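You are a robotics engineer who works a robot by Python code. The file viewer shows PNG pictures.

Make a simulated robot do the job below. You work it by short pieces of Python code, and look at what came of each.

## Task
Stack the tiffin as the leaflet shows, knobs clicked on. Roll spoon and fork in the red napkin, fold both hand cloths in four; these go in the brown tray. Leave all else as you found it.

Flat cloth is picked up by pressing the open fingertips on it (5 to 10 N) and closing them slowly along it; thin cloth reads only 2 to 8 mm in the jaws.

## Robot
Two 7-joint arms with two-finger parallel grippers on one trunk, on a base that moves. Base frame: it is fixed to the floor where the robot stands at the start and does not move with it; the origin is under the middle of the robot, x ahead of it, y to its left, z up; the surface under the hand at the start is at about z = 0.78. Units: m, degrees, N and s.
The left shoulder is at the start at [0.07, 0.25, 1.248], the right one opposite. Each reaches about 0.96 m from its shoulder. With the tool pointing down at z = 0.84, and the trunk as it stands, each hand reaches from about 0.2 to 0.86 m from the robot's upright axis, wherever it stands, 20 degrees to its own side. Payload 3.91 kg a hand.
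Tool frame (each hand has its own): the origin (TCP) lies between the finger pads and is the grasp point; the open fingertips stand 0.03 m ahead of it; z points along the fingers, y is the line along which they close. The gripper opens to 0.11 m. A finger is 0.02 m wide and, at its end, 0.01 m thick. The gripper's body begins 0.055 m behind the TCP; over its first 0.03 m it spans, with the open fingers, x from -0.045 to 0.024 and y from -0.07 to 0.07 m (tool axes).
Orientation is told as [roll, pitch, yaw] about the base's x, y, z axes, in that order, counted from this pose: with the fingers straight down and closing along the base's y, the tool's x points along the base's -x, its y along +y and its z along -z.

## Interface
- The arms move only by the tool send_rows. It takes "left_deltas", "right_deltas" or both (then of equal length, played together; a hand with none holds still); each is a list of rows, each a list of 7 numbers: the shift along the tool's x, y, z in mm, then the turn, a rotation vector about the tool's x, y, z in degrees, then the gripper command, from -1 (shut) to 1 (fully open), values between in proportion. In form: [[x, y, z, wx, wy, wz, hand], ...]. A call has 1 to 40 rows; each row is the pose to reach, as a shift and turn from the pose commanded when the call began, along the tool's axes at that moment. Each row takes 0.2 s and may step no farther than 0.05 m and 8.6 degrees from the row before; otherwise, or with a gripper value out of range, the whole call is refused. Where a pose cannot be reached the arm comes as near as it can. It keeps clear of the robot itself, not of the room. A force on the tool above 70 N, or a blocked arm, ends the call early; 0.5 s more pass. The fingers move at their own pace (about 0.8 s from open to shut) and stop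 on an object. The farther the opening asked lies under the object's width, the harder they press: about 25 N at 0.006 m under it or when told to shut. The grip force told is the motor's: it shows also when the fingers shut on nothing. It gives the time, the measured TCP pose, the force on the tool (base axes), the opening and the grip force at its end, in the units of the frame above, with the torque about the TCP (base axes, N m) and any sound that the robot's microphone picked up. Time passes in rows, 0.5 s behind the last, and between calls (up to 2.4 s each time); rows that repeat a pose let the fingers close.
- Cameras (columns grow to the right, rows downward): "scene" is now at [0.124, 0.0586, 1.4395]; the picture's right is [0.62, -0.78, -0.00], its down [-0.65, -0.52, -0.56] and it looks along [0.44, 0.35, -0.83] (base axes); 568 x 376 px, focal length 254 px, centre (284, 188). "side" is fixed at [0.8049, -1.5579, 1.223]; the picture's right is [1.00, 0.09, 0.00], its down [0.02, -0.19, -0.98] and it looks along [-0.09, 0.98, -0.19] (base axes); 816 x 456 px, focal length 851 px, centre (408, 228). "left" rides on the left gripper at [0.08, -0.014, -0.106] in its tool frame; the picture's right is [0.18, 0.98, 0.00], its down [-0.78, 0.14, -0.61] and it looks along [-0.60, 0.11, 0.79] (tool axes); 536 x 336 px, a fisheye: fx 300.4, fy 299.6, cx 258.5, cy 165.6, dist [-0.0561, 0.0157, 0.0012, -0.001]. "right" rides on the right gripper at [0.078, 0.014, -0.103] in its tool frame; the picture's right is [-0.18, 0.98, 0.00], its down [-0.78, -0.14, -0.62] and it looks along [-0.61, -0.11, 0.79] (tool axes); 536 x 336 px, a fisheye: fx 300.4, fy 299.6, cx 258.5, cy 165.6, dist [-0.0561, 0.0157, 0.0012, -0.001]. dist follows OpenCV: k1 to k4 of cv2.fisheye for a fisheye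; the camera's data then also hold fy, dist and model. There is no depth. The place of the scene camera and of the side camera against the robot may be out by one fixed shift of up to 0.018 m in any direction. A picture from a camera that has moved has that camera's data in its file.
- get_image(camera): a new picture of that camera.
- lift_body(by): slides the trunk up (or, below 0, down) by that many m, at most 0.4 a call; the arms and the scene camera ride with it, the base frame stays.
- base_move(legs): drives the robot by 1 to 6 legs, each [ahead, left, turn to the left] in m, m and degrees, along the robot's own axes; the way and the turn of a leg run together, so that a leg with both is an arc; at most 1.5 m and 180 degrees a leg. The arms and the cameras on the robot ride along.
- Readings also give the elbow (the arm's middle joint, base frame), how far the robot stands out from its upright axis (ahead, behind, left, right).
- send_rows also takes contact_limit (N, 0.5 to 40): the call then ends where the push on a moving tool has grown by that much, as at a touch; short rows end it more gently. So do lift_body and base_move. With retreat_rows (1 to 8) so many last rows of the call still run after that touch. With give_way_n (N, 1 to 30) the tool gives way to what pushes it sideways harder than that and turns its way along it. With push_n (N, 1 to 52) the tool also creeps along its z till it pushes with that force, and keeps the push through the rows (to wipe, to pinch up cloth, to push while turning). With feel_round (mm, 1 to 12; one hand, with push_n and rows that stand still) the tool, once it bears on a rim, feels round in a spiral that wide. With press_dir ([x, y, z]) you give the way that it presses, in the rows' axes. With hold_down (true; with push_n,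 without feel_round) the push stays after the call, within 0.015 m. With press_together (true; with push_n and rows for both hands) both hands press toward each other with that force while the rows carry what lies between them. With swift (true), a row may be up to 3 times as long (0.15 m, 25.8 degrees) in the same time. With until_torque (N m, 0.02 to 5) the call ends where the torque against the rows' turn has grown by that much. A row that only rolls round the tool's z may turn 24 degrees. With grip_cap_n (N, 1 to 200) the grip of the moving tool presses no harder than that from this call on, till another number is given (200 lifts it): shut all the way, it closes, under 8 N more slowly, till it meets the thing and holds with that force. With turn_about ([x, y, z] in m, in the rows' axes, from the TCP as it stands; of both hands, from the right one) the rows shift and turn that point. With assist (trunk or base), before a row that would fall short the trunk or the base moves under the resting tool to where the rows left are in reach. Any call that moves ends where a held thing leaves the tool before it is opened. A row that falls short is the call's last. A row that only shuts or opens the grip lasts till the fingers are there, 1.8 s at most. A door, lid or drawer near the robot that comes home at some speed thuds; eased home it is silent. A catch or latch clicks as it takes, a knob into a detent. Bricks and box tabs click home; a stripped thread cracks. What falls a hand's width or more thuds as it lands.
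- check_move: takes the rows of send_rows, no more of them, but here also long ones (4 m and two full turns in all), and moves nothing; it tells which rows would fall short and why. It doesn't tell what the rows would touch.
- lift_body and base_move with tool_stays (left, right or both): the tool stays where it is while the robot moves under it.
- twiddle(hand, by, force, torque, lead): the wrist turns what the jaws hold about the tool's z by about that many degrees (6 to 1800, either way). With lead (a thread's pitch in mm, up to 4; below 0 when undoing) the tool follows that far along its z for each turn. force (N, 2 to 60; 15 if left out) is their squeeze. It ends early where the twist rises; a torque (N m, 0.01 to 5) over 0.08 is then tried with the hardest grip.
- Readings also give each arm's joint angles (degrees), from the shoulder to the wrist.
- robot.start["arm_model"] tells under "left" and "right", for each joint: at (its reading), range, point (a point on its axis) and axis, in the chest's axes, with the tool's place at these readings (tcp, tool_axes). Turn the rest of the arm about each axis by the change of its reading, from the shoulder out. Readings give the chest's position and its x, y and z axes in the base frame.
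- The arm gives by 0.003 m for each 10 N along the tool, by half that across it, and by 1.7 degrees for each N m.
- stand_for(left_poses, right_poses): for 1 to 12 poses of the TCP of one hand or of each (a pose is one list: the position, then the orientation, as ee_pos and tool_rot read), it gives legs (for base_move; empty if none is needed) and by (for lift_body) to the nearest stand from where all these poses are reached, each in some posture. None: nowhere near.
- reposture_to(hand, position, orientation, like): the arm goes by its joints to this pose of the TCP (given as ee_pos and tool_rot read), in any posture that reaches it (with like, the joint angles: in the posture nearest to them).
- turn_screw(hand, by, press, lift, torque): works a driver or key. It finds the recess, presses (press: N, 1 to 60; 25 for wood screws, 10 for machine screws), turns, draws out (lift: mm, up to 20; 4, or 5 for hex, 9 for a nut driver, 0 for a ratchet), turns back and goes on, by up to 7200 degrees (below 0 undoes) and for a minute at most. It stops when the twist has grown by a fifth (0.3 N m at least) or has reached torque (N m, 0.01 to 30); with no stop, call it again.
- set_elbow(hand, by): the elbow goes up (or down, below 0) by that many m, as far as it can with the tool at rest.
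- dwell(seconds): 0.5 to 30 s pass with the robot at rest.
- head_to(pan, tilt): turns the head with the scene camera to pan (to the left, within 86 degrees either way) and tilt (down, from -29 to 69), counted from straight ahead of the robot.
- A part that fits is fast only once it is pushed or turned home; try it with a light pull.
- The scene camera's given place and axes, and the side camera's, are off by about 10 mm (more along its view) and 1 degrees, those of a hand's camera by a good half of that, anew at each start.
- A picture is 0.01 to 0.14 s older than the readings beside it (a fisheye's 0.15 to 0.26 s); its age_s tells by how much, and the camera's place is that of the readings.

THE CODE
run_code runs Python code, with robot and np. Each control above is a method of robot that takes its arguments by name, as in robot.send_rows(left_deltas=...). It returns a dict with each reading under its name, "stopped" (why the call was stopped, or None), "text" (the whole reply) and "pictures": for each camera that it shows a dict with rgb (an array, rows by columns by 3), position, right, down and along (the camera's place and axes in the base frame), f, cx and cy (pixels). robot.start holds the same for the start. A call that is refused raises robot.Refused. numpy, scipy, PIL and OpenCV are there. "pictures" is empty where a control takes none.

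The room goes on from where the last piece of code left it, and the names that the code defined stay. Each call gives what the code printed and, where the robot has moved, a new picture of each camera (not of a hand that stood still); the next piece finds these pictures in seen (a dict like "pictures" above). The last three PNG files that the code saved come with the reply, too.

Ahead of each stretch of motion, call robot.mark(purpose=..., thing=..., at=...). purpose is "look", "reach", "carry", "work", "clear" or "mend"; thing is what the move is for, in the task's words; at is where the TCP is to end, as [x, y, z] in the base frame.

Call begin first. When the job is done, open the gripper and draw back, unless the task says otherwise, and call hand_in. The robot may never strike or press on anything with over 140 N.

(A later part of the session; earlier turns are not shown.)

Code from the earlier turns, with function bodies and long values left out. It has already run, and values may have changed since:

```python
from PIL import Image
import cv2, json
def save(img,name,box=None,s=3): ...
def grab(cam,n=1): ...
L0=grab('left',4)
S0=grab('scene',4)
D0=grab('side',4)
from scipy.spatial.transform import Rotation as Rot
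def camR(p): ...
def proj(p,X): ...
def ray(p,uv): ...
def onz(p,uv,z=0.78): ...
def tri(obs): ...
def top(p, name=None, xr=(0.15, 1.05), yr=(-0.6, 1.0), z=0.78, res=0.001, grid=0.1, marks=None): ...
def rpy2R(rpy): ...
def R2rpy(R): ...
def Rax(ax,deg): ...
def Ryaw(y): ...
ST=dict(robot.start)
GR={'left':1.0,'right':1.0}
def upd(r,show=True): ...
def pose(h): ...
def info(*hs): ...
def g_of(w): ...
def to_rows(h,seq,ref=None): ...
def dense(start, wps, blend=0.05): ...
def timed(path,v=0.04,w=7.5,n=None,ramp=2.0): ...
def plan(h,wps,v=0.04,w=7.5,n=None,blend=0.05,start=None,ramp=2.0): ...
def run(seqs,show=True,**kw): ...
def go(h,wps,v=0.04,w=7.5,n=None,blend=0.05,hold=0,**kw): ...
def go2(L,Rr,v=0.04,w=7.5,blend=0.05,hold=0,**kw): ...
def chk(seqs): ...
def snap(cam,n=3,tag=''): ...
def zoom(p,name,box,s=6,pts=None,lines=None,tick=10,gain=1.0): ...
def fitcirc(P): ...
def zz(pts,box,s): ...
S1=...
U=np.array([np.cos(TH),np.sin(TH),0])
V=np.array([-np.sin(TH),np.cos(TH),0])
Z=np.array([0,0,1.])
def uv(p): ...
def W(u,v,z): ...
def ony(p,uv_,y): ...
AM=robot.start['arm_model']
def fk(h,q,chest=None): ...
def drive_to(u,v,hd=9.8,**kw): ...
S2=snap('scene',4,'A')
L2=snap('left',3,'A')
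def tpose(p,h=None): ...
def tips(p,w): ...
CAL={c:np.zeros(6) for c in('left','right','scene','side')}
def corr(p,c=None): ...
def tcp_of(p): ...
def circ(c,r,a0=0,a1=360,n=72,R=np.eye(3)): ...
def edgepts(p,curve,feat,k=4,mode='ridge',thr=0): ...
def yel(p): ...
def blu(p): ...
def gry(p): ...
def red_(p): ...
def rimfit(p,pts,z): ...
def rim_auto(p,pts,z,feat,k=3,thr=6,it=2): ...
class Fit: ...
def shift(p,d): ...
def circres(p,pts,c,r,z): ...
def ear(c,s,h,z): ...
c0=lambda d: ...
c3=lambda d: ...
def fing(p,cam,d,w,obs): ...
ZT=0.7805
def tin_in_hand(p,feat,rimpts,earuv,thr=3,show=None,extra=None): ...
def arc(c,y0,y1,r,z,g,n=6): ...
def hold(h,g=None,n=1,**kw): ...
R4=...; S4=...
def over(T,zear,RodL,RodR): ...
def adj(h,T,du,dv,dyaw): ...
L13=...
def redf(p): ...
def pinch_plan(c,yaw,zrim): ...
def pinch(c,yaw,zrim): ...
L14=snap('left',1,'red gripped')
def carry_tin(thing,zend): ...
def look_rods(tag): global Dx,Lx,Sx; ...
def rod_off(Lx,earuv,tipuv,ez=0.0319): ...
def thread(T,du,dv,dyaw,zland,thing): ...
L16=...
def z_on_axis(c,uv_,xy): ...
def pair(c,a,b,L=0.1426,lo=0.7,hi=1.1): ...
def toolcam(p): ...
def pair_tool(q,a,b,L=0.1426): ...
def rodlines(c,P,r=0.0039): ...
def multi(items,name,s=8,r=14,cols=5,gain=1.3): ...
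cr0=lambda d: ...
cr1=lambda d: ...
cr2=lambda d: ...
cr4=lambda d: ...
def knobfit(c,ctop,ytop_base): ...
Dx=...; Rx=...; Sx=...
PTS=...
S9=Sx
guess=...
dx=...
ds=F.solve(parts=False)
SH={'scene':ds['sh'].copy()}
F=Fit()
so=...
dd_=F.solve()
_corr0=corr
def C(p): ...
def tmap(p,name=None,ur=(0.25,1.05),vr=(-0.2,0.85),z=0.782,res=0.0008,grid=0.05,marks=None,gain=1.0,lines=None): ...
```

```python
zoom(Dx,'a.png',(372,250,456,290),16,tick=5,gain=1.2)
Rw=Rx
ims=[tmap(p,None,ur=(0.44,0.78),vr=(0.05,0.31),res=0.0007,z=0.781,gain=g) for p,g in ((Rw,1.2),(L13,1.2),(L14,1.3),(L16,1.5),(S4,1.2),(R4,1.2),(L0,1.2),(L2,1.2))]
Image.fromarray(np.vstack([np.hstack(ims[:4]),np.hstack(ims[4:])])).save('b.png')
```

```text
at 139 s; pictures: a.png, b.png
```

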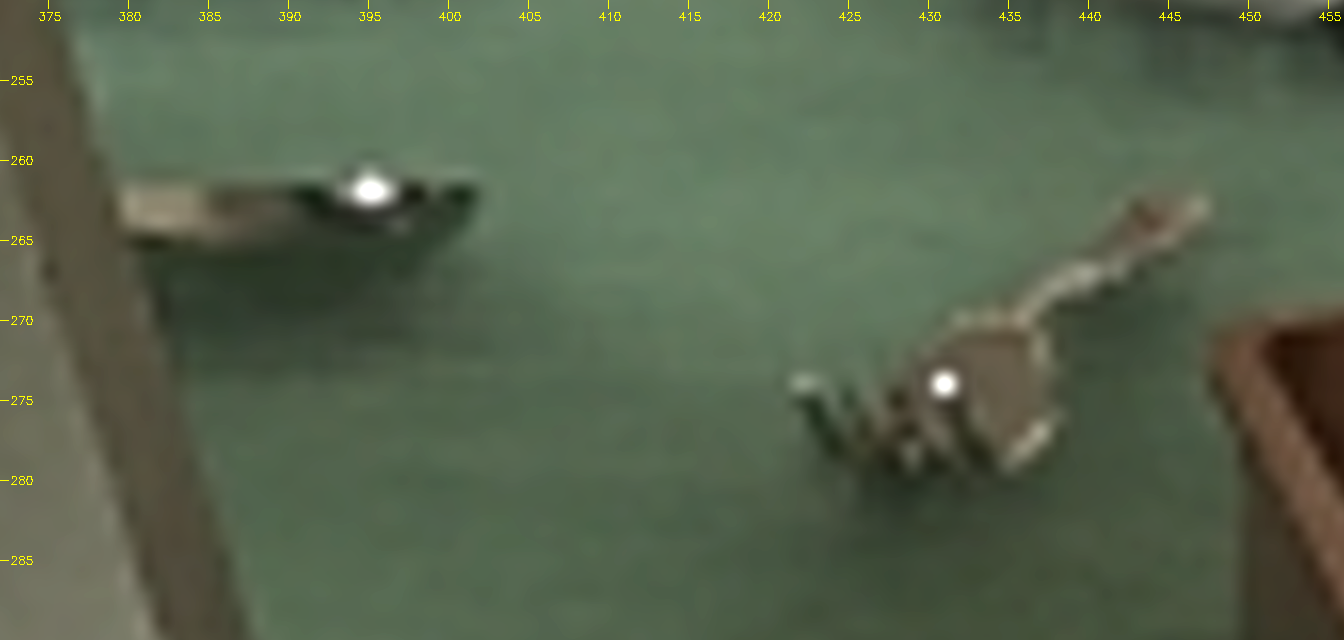

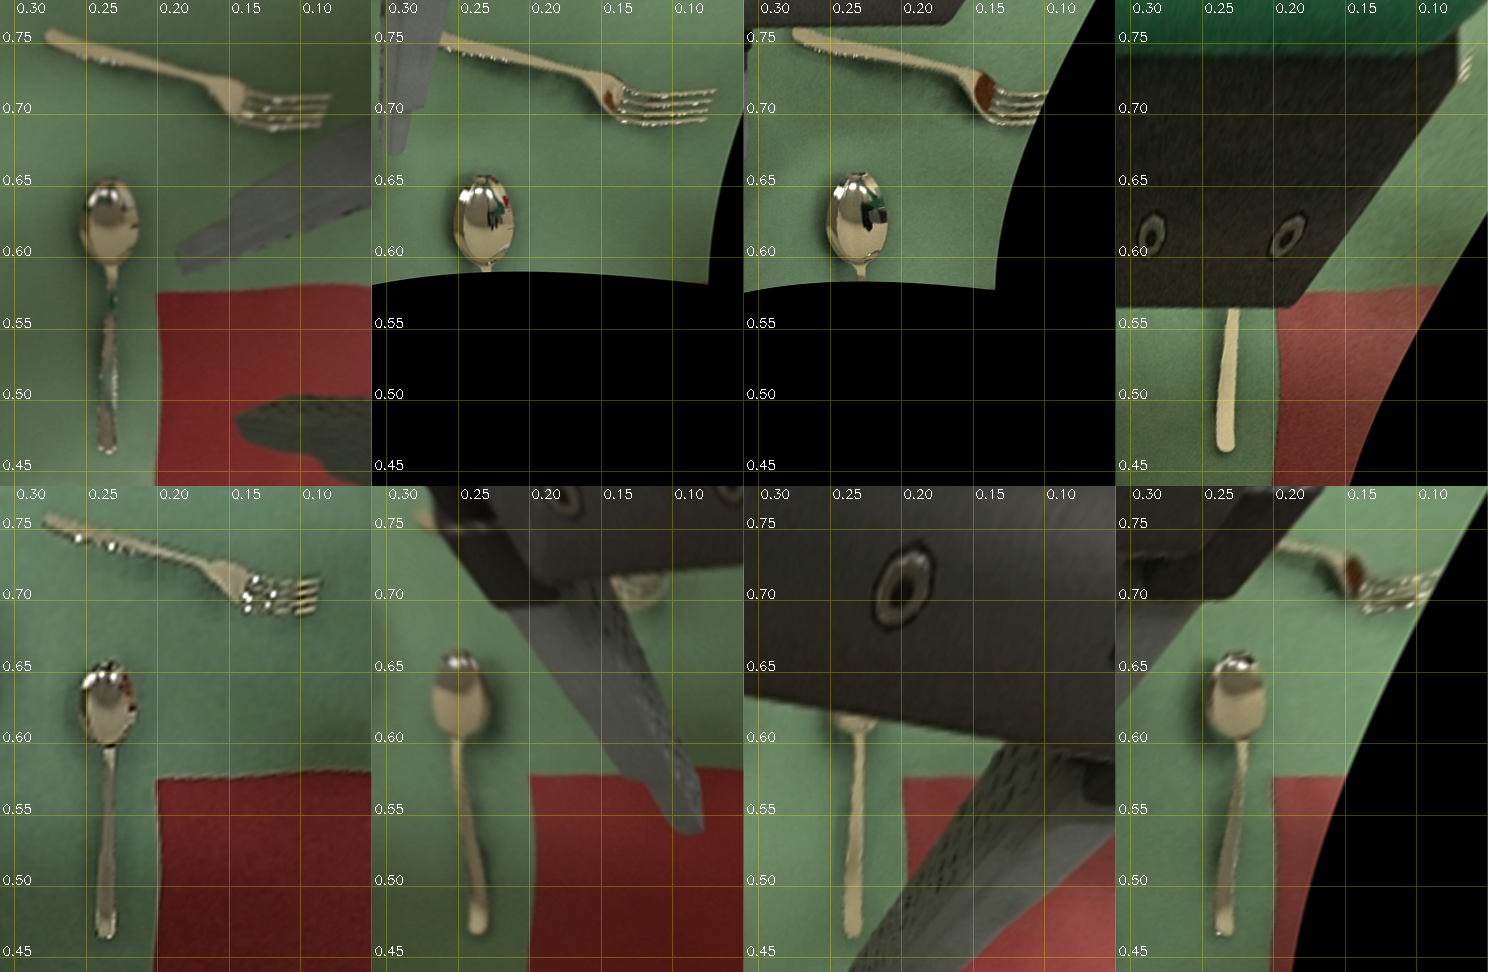

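```python
robot.mark(purpose='reach',thing='spoon and fork',at=list(map(float,W(0.56,0.236,0.82))))
drive_to(0.03,0.21,9.8)
upd(robot.head_to(pan=0,tilt=47)); info()
S10=snap('scene',4,'C'); tmap(S10,'a.png',vr=(-0.3,0.8))
```

```text
t 141.5 stopped: None
robot uv [0.0305 0.211  0.    ] 9.5 stands out [0.44, 0.29, 0.7, 0.6]
t 142.6 stopped: None
left p [0.3254, 0.5832, 0.9918] rot [0.4, 0.1, -20.4] F [0.4, 0.3, 0.3] T [-0.05, 0.05, -0.01] w 0.045 gf 0.0 
    q [69.1, 74.1, -79.7, 136.4, 78.6, -87.5, 32.2] elbow [0.082, 0.862, 1.204]
right p [0.3821, 0.1077, 0.9827] rot [0.0, -0.1, -60.5] F [0.4, 0.1, -0.2] T [-0.01, 0.06, -0.01] w 0.0452 gf 0.0 
    q [72.1, 48.1, -85.8, 138.6, -105.0, 92.8, -20.3] elbow [0.4191, -0.2611, 1.161]
at 143 s; pictures: scene, right, left, side, a.png
```

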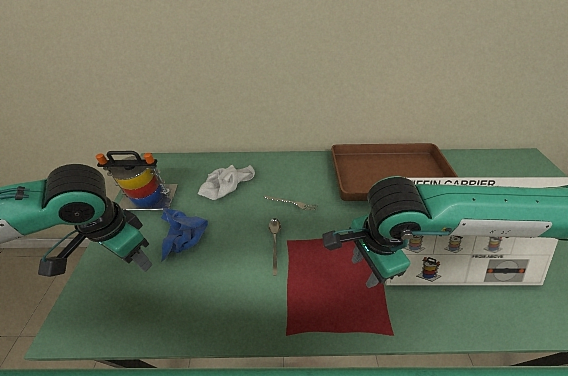

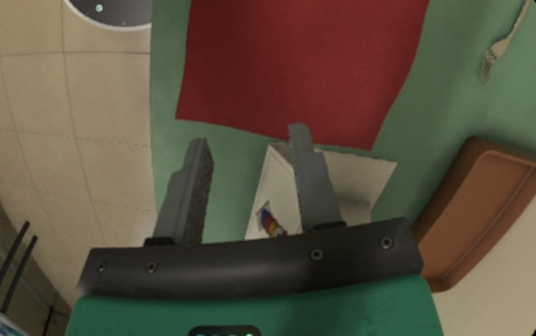

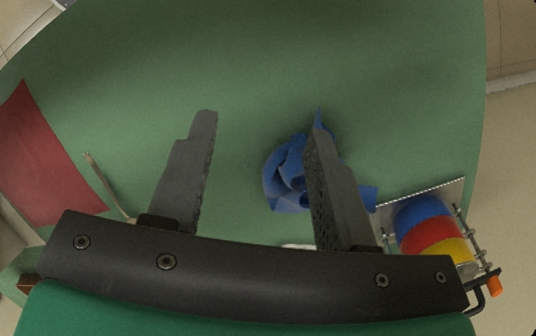

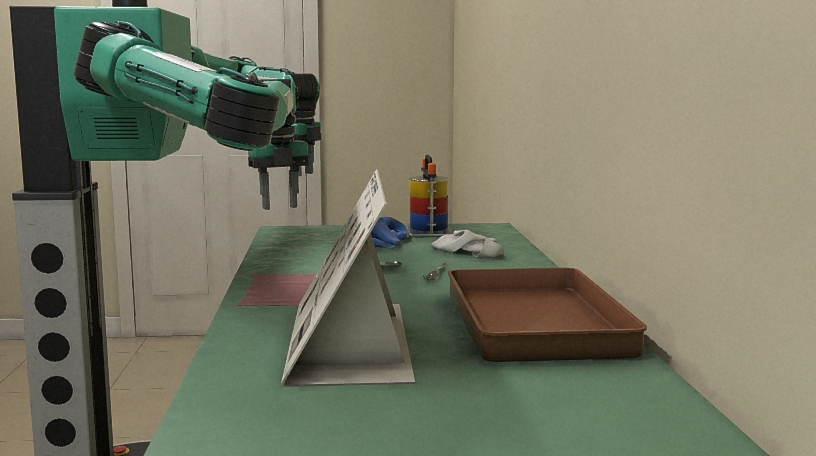

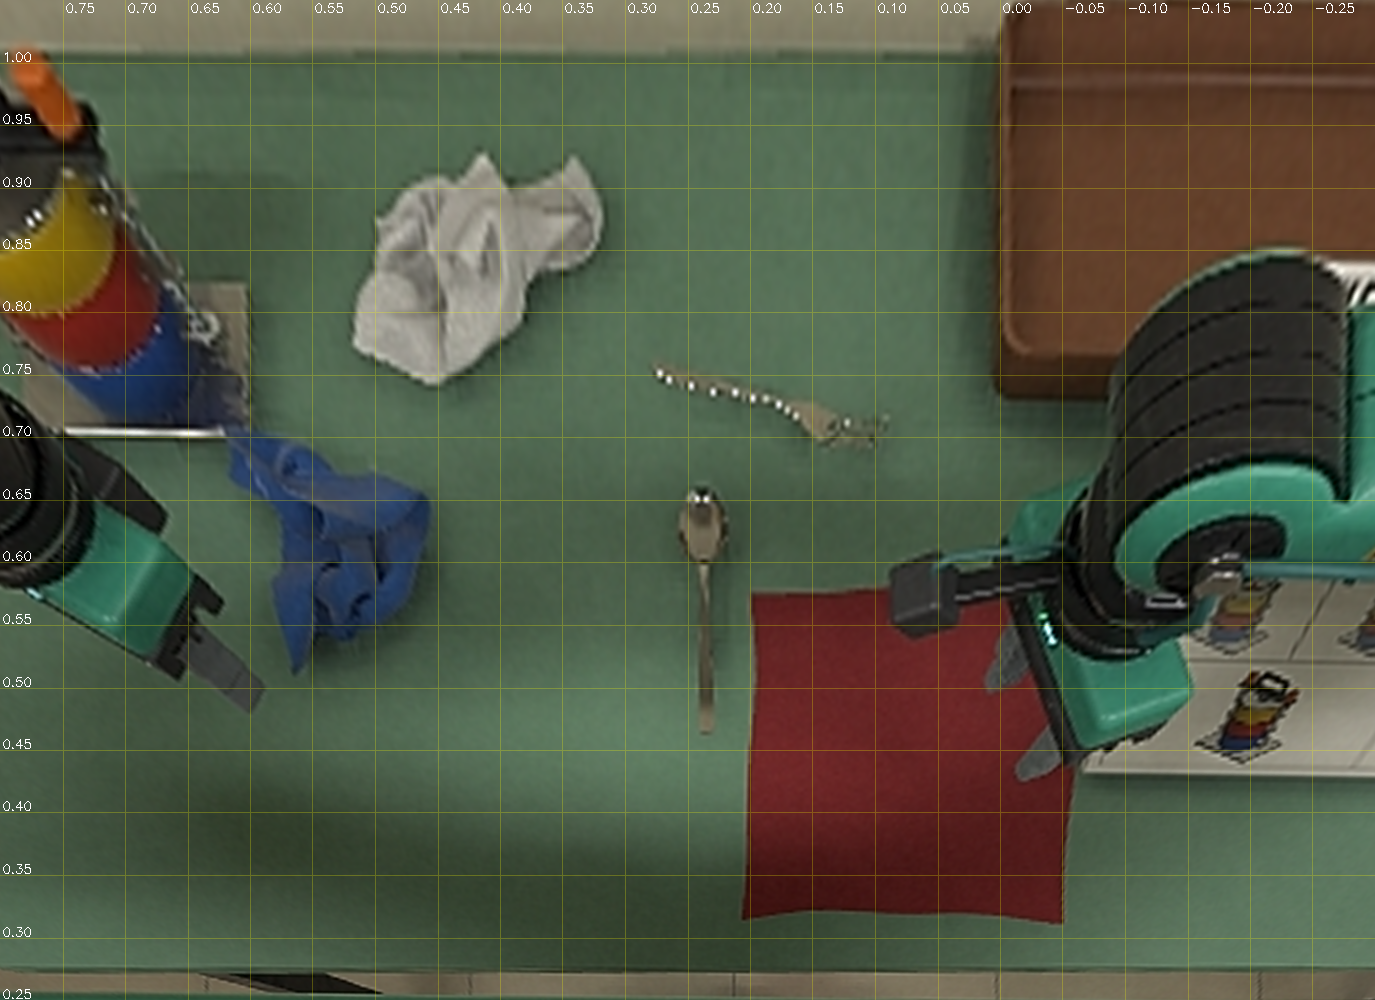

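```python
def jac(h,q,chest=None):
    m=AM[h]; T=np.eye(4); pts=[]; axs=[]
    for a0,p,a,qq in zip(m['at'],m['point'],m['axis'],q):
        pts.append((T@np.r_[p,1])[:3]); axs.append(T[:3,:3]@np.array(a))
        Rj=Rax(a,qq-a0); Tj=np.eye(4); Tj[:3,:3]=Rj; Tj[:3,3]=np.array(p)-Rj@np.array(p); T=T@Tj
    c,A=chest if chest is not None else (np.array(ST['chest position']),np.array(ST['chest axes']).T)
    t=c+A@(T@np.r_[m['tcp'],1])[:3]; R=A@T[:3,:3]@np.array(m['tool_axes']).T; pts=np.array([c+A@p for p in pts]); axs=np.array([A@a for a in axs])
    return t,R,pts,np.vstack([np.cross(axs,t-pts).T,axs.T])
def ik(h,q,p,R,chest=None,it=12):
    q=np.array(q,float); lim=np.array(AM[h]['range'])
    for i in range(it):
        t,Rc,pts,J=jac(h,q,chest); e=np.r_[p-t,0.3*Rot.from_matrix(R@Rc.T).as_rotvec()]; J=J*np.r_[1,1,1,.3,.3,.3][:,None]
        if np.linalg.norm(e)<2e-4: break
        fr=np.ones(7)
        for k in range(3):
            Jf=J*fr; dq=np.degrees(Jf.T@np.linalg.solve(Jf@Jf.T+1e-4*np.eye(6),e)); bad=((q+dq<lim[:,0])|(q+dq>lim[:,1]))&(fr>0)
            if not bad.any(): break
            fr[bad]=0
        q=np.clip(q+np.clip(dq,-15,15),lim[:,0],lim[:,1])
    return q,np.linalg.norm(e)
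def obst():
    P=[]
    for s in np.linspace(0,1,12):
        for v in np.arange(-0.49,-0.06,0.02): P.append(W(0.432+0.158*s,v+0.004,0.78+0.255*s))
        P.append(W(0.55+0.07*s,-0.09,0.96-0.18*s))
    L=np.array(P); P=[]
    for z in np.arange(0.79,0.94,0.02):
        for a in np.arange(0,6.28,0.4): P.append(W(0.758+0.055*np.cos(a),0.689+0.055*np.sin(a),z))
    for z in np.arange(0.79,0.985,0.015):
        for s in(-1,1): P.append(W(0.758,0.689+s*0.083,z))
    for s in np.linspace(-1,1,7): P.append(W(0.758,0.689+s*0.045,0.995))
    T_=np.array(P); P=[]
    for s in np.linspace(0,1,22):
        P+=[W(0.725,-0.41*s+0.005,0.835),W(1.0,-0.41*s+0.005,0.835),W(0.725+0.275*s,0.005,0.835),W(0.725+0.275*s,-0.405,0.835)]
    return dict(leaflet=L,tiffin=T_,tray=np.array(P))
OB=obst()
def spheres(h,q,chest=None,w=0.05):
    t,R,pts,_=jac(h,q,chest); S=[]
    for s in np.linspace(0.3,1,6): S.append(np.r_[pts[1]+(pts[3]-pts[1])*s,0.058])
    for s in np.linspace(0,1,9): S.append(np.r_[pts[3]+(pts[5]-pts[3])*s,0.05 if s<0.2 or s>0.95 else 0.043])
    for x,y,z,r in [(0,0,-0.14,0.038),(0,0,-0.11,0.038),(0.08,0,-0.108,0.024),(0.05,0,-0.115,0.018),(-0.03,0,-0.07,0.022)]+[(0,y,-0.075,0.028) for y in(-0.04,0,0.04)]+[(0,s*(w/2+0.006),z,0.011) for s in(-1,1) for z in(-0.04,-0.02,0,0.02)]:
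        S.append(np.r_[t+R@np.array([x,y,z]),r])
    return np.array(S)
def clear(seqs,chest=None,q0=None,verbose=True):
    n=max(len(s) for s in seqs.values()); Q={h:np.array((q0 or {}).get(h,ST[h+'_joint angles']),float) for h in('left','right')}; out={}; err=0
    for i in range(n):
        SP={}
        for h in Q:
            w=(GR[h]+1)*0.055
            if h in seqs:
                p,R,g=seqs[h][min(i,len(seqs[h])-1)]; Q[h],e=ik(h,Q[h],p,R,chest); err=max(err,e); w=(g+1)*0.055
            S=SP[h]=spheres(h,Q[h],chest,w)
            if h in seqs:
                for k,P in OB.items():
                    D=np.linalg.norm(S[:,None,:3]-P[None],axis=2).min(1)-S[:,3]; j=D.argmin()
                    if D[j]<out.get((h,k),(9,))[0]: out[(h,k)]=(round(float(D[j]),3),i,int(j))
                D=(S[:23,2]-S[:23,3]).min()-ZT
                if D<out.get((h,'table'),(9,))[0]: out[(h,'table')]=(round(float(D),3),i)
        a,b=SP['left'],SP['right']; D=np.linalg.norm(a[:,None,:3]-b[None,:,:3],axis=2)-a[:,3,None]-b[None,:,3]
        if D.min()<out.get('arms',(9,))[0]: out['arms']=(round(float(D.min()),3),i,tuple(int(x) for x in np.unravel_index(D.argmin(),D.shape)))
    if verbose: print('clear',{k:v for k,v in out.items() if v[0]<0.1},'ik err',round(err,4),{h:np.round(Q[h]) for h in seqs})
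    return out,Q
def plan2(L,Rr,v=0.04,w=7.5,blend=0.05,ramp=2.0):
    n=max(len(plan('left',L,v,w,None,blend,ramp=ramp)),len(plan('right',Rr,v,w,None,blend,ramp=ramp)))
    return {'left':plan('left',L,v,w,n,blend,ramp=ramp),'right':plan('right',Rr,v,w,n,blend,ramp=ramp)}
def ok(seqs):
    clear(seqs); return 'fall short' not in chk(seqs)['text']
def Ry(a): return Ryaw(9.8+a)
g=g_of(0.04)
sq=plan2([(W(0.54,0.27,0.92),Ry(-5),g,0.08),(W(0.555,0.236,0.865),Ry(0),g)],[(W(0.6,0.08,0.97),Ry(-90),g,0.1),(W(0.725,0.19,0.92),Ry(-104),g,0.05),(W(0.725,0.195,0.865),Ry(-105),g)])
print(len(sq['left'])); print(ok({h:s+[(s[-1][0]-Z*0.052,s[-1][1],g)] for h,s in sq.items()}))
```

```text
13
clear {('left', 'table'): (0.08, 13), ('right', 'leaflet'): (0.053, 13, 8), ('right', 'table'): (0.08, 13), 'arms': (0.056, 13, (19, 20))} ik err 0.0001 {'left': array([ 60.,  21., -88.,  93.,  61., -83.,  73.]), 'right': array([  67.,    5.,  -87.,   52., -109.,   77.,  -27.])}
every row is in reach
True
at 143 s; pictures: scene, side
```

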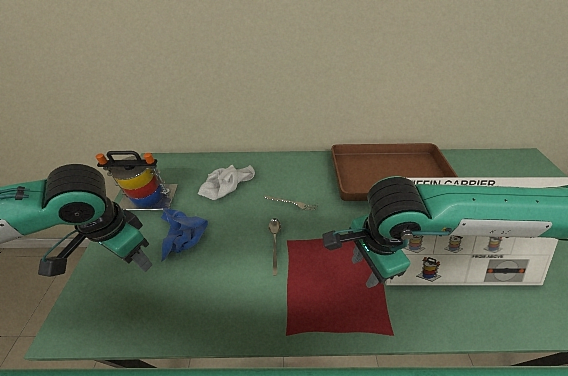

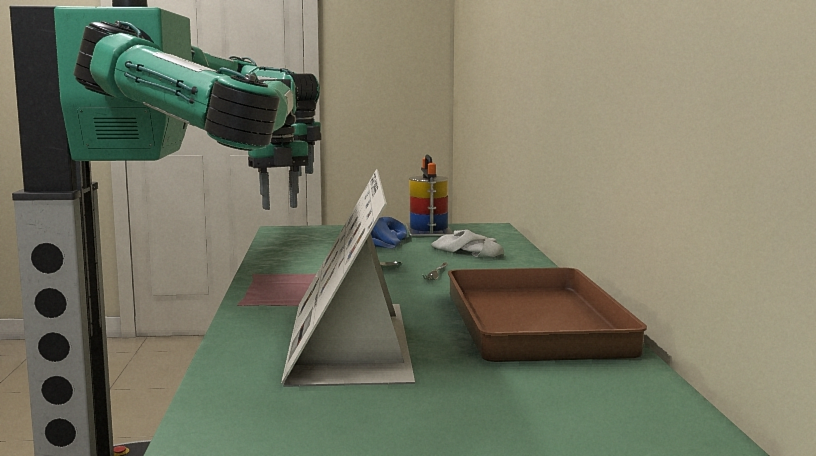

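```python
robot.mark(purpose='reach',thing='spoon and fork',at=list(map(float,W(0.555,0.236,0.815))))
run(sq)
Ls=snap('left',3,'hover spoon'); Rs=snap('right',3,'hover fork')
a=tmap(Ls,None,ur=(0.44,0.68),vr=(0.17,0.30),res=0.0003,z=0.794,grid=0.02,gain=1.2,marks=[uv(pose('left')[0])]); Image.fromarray(a).save('a.png')
a=tmap(Rs,None,ur=(0.66,0.79),vr=(0.06,0.30),res=0.0003,z=0.793,grid=0.02,gain=1.2,marks=[uv(pose('right')[0])]); Image.fromarray(a).save('b.png')
print(uv(pose('left')[0]),uv(pose('right')[0]))
```

```text
t 145.8 stopped: None
   > left joints allow a turn about the tool's z of: [250.0, -120.0]
   > right joints allow a turn about the tool's z of: [200.0, -150.0]
left p [0.507, 0.3264, 0.8658] rot [-0.1, -0.2, 9.6] F [0.5, 0.2, 0.0] T [-0.03, 0.08, 0.0] w 0.039 gf 0.1 
    q [63.2, 22.4, -85.0, 98.7, 64.4, -88.2, 75.8] elbow [0.3361, 0.6562, 1.078]
right p [0.6815, 0.3158, 0.8655] rot [0.2, -0.1, -95.0] F [0.4, -0.1, 0.1] T [0.02, 0.06, -0.01] w 0.0392 gf 0.1 
    q [70.5, 7.8, -84.9, 59.4, -108.3, 82.1, -23.6] elbow [0.4842, 0.003, 1.1152]
[0.5552 0.2353 0.8658] [0.7253 0.1952 0.8655]
at 146 s; pictures: scene, right, left, side, a.png, b.png
```

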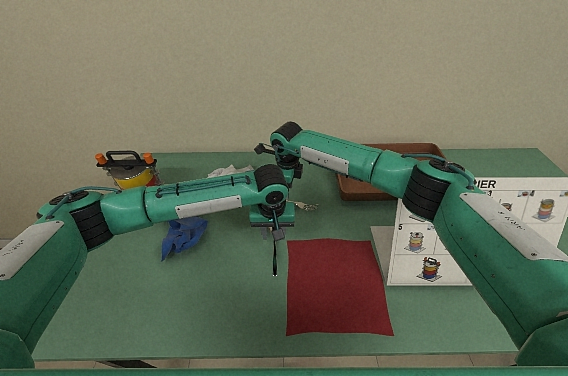

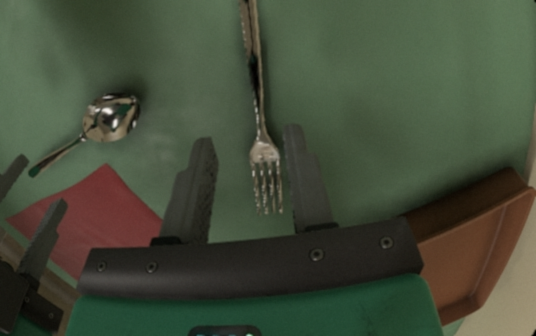

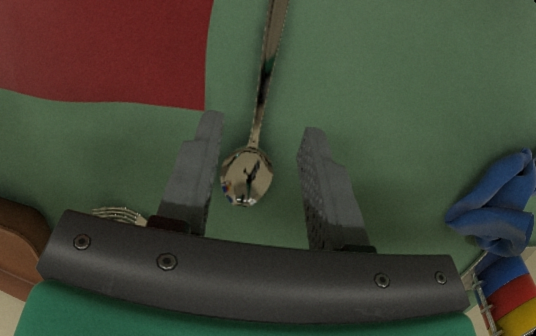

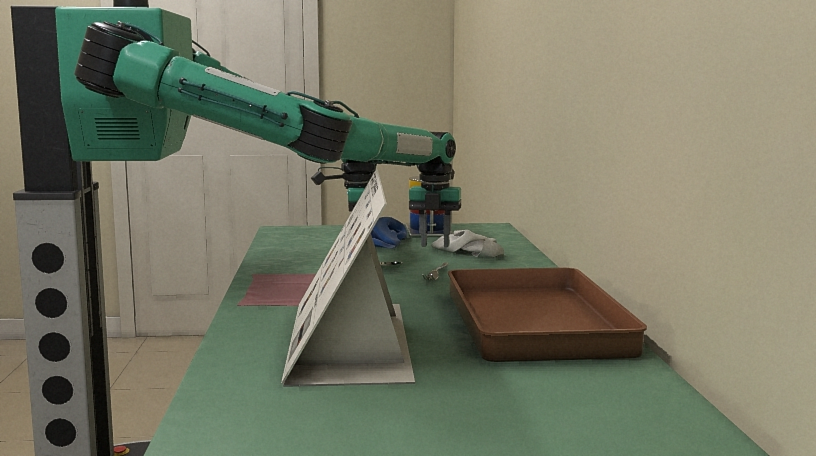

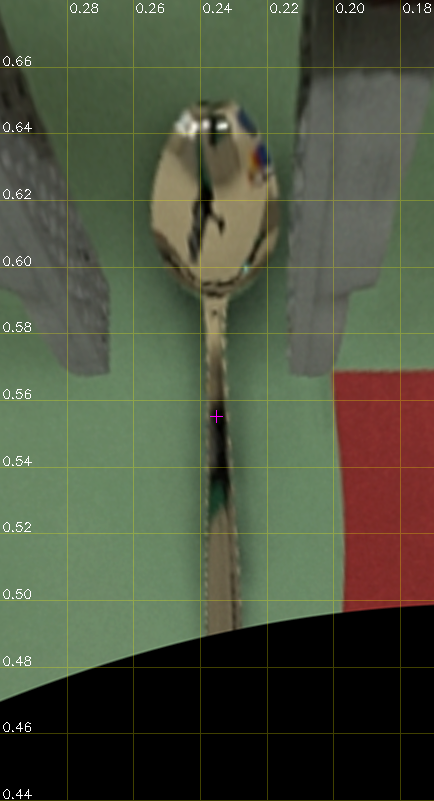

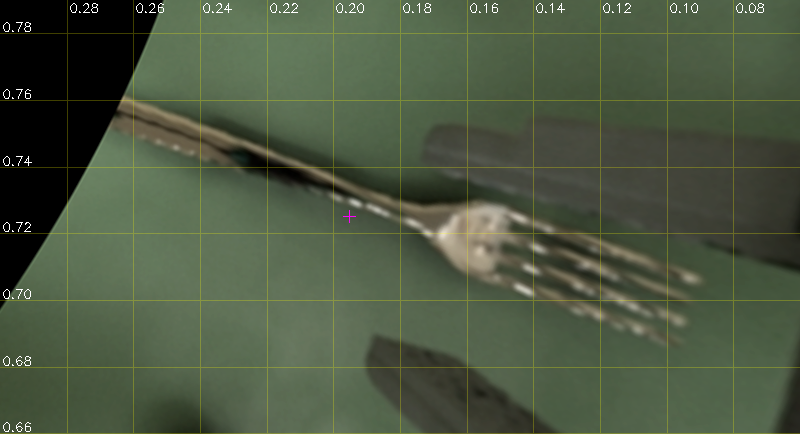

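```python
cr=C(Rs); cl=C(Ls)
print('napkin corner R',uv(onz(cr,(107,164.3),0.782)),'L',uv(onz(cl,(204.5,110.3),0.782)))
print('bowl R',uv(onz(cr,(111.3,117.8),0.791)),'L',uv(onz(cl,(246.7,177),0.791)))
ims=[tmap(p,None,ur=(0.66,0.79),vr=(0.06,0.30),res=0.0004,z=z,grid=0.02,gain=1.2) for z in(0.786,0.793) for p in (Rs,L13)]
Image.fromarray(np.vstack([np.hstack(ims[:2]),np.hstack(ims[2:])])).save('a.png')
print(uv(cr['position']),uv(C(L13)['position']))
```

```text
napkin corner R [0.5823 0.2    0.782 ] L [0.5749 0.1993 0.782 ]
bowl R [0.6266 0.2373 0.791 ] L [0.6209 0.2367 0.791 ]
[0.7694 0.2807 0.9774] [0.5613 0.3083 0.9889]
at 146 s; pictures: a.png
```

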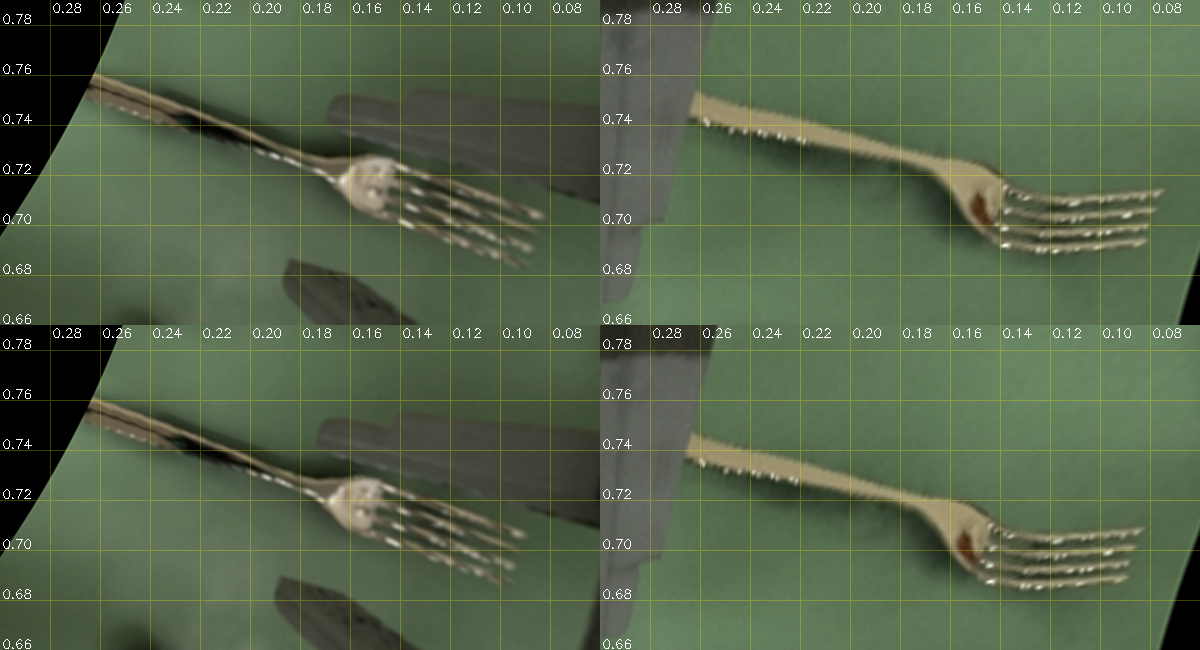

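```python
oL=pose('left')[0]-tcp_of(Ls)[0]; oR=pose('right')[0]-tcp_of(Rs)[0]
pl=W(0.556,0.2347,0.8145)+oL; pr=W(0.7305,0.192,0.812)+oR; RL=Ry(1); RR=Ry(-108.8)
sq=plan2([(pl+Z*0.03,RL,g_of(0.034),0.01),(pl+Z*0.008,RL,g_of(0.024))],[(pr+Z*0.03,RR,g_of(0.034),0.01),(pr+Z*0.008,RR,g_of(0.024))],v=0.018)
run(sq,show=False)
run(plan2([(pl,RL,g_of(0.02))],[(pr,RR,g_of(0.02))],v=0.004,ramp=1),contact_limit=3)
def hold2(gl=None,gr=None,n=1,**kw):
    if gl is not None: GR['left']=gl
    if gr is not None: GR['right']=gr
    r=upd(robot.send_rows(left_deltas=[[0,0,0,0,0,0,GR['left']]]*n,right_deltas=[[0,0,0,0,0,0,GR['right']]]*n,**kw)); info(); return r
hold2(-1,-1,4,grip_cap_n=7)
Ls2=snap('left',1,'spoon gripped'); Rs2=snap('right',1,'fork gripped')
```

```text
t 148.7 stopped: None
   > left joints allow a turn about the tool's z of: [250.0, -140.0]
   > right joints allow a turn about the tool's z of: [200.0, -150.0]
left p [0.5085, 0.3252, 0.8144] rot [-0.1, 0.2, 11.0] F [0.4, -0.1, 0.0] T [0.01, 0.05, 0.01] w 0.02 gf 0.2 
    q [59.9, 21.2, -87.4, 93.8, 61.3, -83.5, 75.1] elbow [0.3292, 0.6471, 1.058]
right p [0.6865, 0.3145, 0.8122] rot [-0.2, 0.0, -99.1] F [0.4, 0.1, 0.0] T [-0.01, 0.05, -0.01] w 0.0202 gf 0.1 
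    q [66.9, 5.1, -85.8, 51.7, -109.5, 77.4, -23.5] elbow [0.4731, 0.02, 1.0919]
t 150.5 stopped: None
   > left joints allow a turn about the tool's z of: [250.0, -140.0]
   > right joints allow a turn about the tool's z of: [200.0, -150.0]
left p [0.5084, 0.3256, 0.8143] rot [0.2, 0.0, 11.0] F [0.4, 0.3, 0.1] T [-0.02, 0.05, 0.01] w 0.0066 gf 18.5 
    q [59.9, 21.2, -87.5, 93.8, 61.1, -83.8, 75.2] elbow [0.3289, 0.646, 1.0581]
right p [0.6863, 0.3142, 0.812] rot [0.0, 0.0, -99.1] F [0.4, -0.2, 0.5] T [0.01, 0.05, -0.01] w 0.0068 gf 18.0 
    q [67.0, 5.2, -85.9, 52.0, -109.6, 77.3, -23.3] elbow [0.4731, 0.02, 1.0919]
at 151 s; pictures: scene, right, left, side
```

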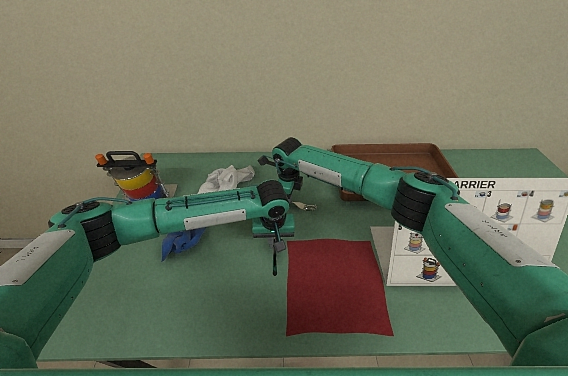

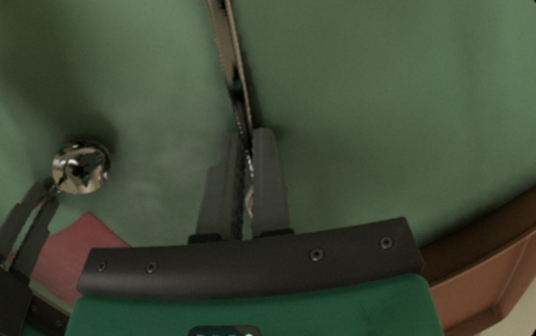

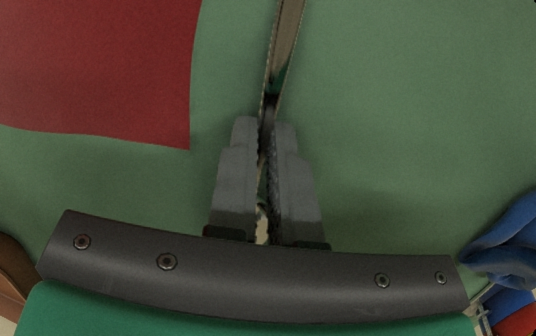

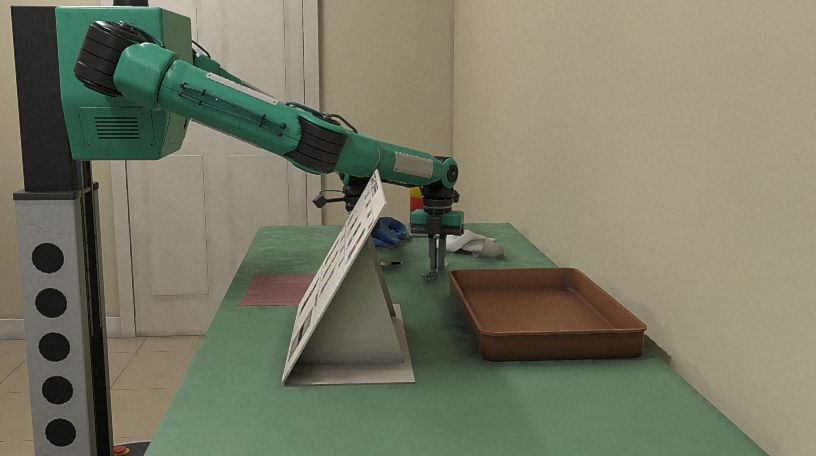

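```python
tl,Rl=pose('left'); tr,Rr=pose('right')
pl=W(0.445,0.12,0.826)
sq=plan2([(tl+Z*0.04,Rl,-1,0.03),(pl+Z*0.03,Ry(0),-1,0.03),(pl,Ry(0),-1)],[(tr+Z*0.05,Rr,-1,0.03),(W(0.68,0.19,0.93),Ry(-40),-1)],v=0.03,w=7)
print(len(sq['left']))
if ok(sq):
    robot.mark(purpose='carry',thing='spoon',at=list(map(float,W(0.445,0.12,0.817))))
    run(sq,grip_cap_n=18)
    run({'left':plan('left',[(pl-Z*0.014,Ry(0),-1)],v=0.003,ramp=1)},contact_limit=2.5)
    Lx=snap('left',2,'spoon down')
```

```text
13
clear {('left', 'table'): (0.086, 0), ('right', 'leaflet'): (0.051, 0, 8), ('right', 'table'): (0.086, 0), 'arms': (0.059, 0, (14, 12))} ik err 0.0002 {'left': array([ 57.,   8., -91.,  99.,  57., -90.,  92.]), 'right': array([  76.,   14.,  -88.,   75., -103.,   85.,  -79.])}
every row is in reach
t 154.3 stopped: None
   > left joints allow a turn about the tool's z of: [270.0, -110.0]
   > right joints allow a turn about the tool's z of: [270.0, -90.0]
left p [0.4179, 0.1946, 0.8261] rot [0.1, 0.1, 9.5] F [0.5, 0.2, -0.3] T [-0.04, 0.08, 0.0] w 0.0066 gf 19.0 
    q [56.9, 8.0, -90.8, 99.6, 56.6, -90.3, 91.8] elbow [0.3481, 0.5581, 1.028]
right p [0.6377, 0.3029, 0.9299] rot [0.3, 0.2, -30.4] F [0.5, 0.2, -0.6] T [-0.01, 0.08, 0.0] w 0.0068 gf 18.0 
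    q [76.6, 14.5, -88.0, 76.2, -102.4, 85.2, -78.2] elbow [0.497, -0.0418, 1.156]
t 156.0 stopped: stopped in row 6 (left hand): the force on the tool changed by as much as was asked; the commanded pose now lies on the row's line, as far along as the tool got
   > left joints allow a turn about the tool's z of: [270.0, -120.0]
   > stopped in row 6 (left hand): the force on the tool changed by as much as was asked; the commanded pose now lies on the row's line, as far along as the tool got
left p [0.4187, 0.1942, 0.8156] rot [-0.2, 0.2, 9.8] F [0.6, 0.3, 0.3] T [-0.04, 0.09, 0.0] w 0.0066 gf 18.1 
    q [56.0, 8.0, -91.1, 98.6, 55.7, -89.2, 91.4] elbow [0.3441, 0.5579, 1.0232]
at 156 s; pictures: scene, right, left, side
```

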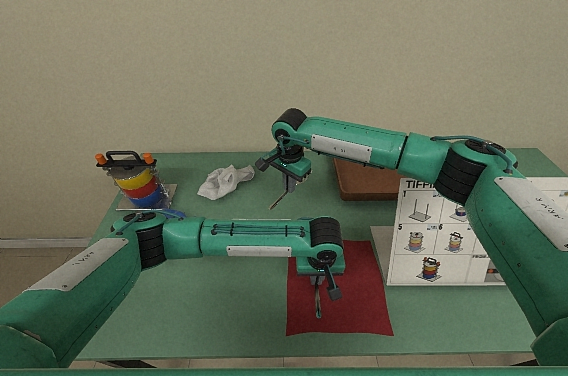

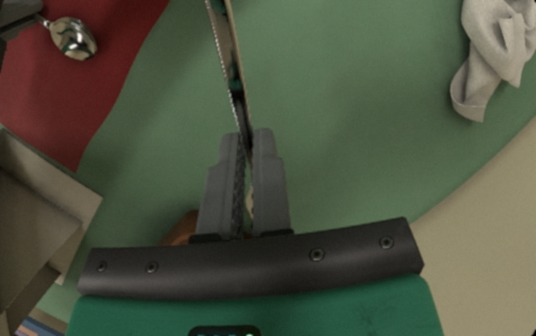

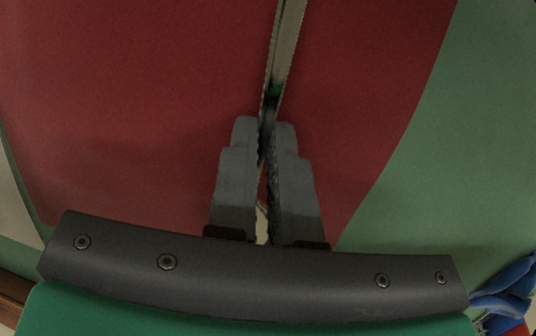

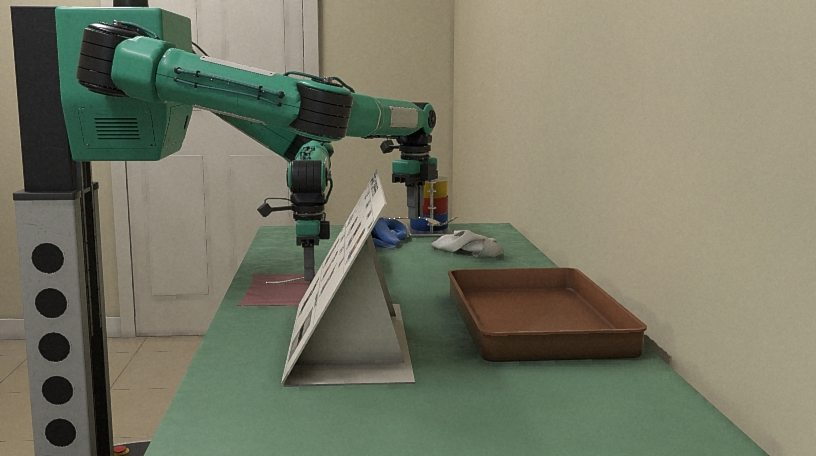

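```python
Dx=snap('side',3,'fork in hand'); zoom(Dx,'b.png',(365,195,465,240),12,tick=5)
tl,Rl=pose('left'); tr,Rr=pose('right'); g=g_of(0.03)
wl=[(tl+Z*0.05,Rl,g,0.03),(W(0.50,0.33,0.90),Ry(0),g_of(0.045))]
sl=[(tl,Rl,g)]*2+plan('left',wl,start=(tl,Rl,g),v=0.035)
pr=W(0.441,0.121,0.855)
sr=[(tr,Rr,-1)]*5+plan('right',[(W(0.53,0.11,0.90),Ry(-5),-1,0.05),(pr,Ry(0),-1)],v=0.03)
sq={'left':sl,'right':sr}; print(len(sl),len(sr))
if ok(sq):
    robot.mark(purpose='carry',thing='fork',at=list(map(float,W(0.441,0.12,0.826))))
    run(sq)
    Lx=snap('left',3,'fork over'); Rx=snap('right',3,'fork over'); Dx=snap('side',3,'fork over'); Sx=snap('scene',3,'fork over')
    zoom(Dx,'a.png',(245,235,345,305),12,tick=5); zoom(Lx,'c.png',(0,0,200,200),5,tick=20,gain=1.3)
```

```text
12 16
clear {('left', 'table'): (0.082, 1), ('right', 'leaflet'): (0.073, 8, 10), 'arms': (0.027, 7, (14, 17))} ik err 0.0001 {'left': array([ 63.,  38., -83., 116.,  66., -90.,  77.]), 'right': array([  68.,   32., -100.,  119., -117.,   81.,  -90.])}
every row is in reach
t 159.9 stopped: None
   > left joints allow a turn about the tool's z of: [250.0, -110.0]
   > right joints allow a turn about the tool's z of: [290.0, -90.0]
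left p [0.435, 0.4103, 0.9] rot [-0.1, -0.2, 9.8] F [0.5, 0.1, 0.2] T [-0.02, 0.06, -0.01] w 0.0456 gf 0.2 
    q [62.2, 38.2, -82.8, 116.8, 65.7, -90.3, 77.4] elbow [0.272, 0.7451, 1.0969]
right p [0.4136, 0.1941, 0.8551] rot [-0.2, 0.0, 9.9] F [0.3, 0.0, -0.9] T [0.0, 0.06, -0.01] w 0.0068 gf 17.7 
    q [68.2, 32.4, -100.1, 119.4, -117.3, 81.1, -89.6] elbow [0.4569, -0.167, 1.1151]
at 160 s; pictures: scene, right, left, side, b.png, a.png, c.png
```

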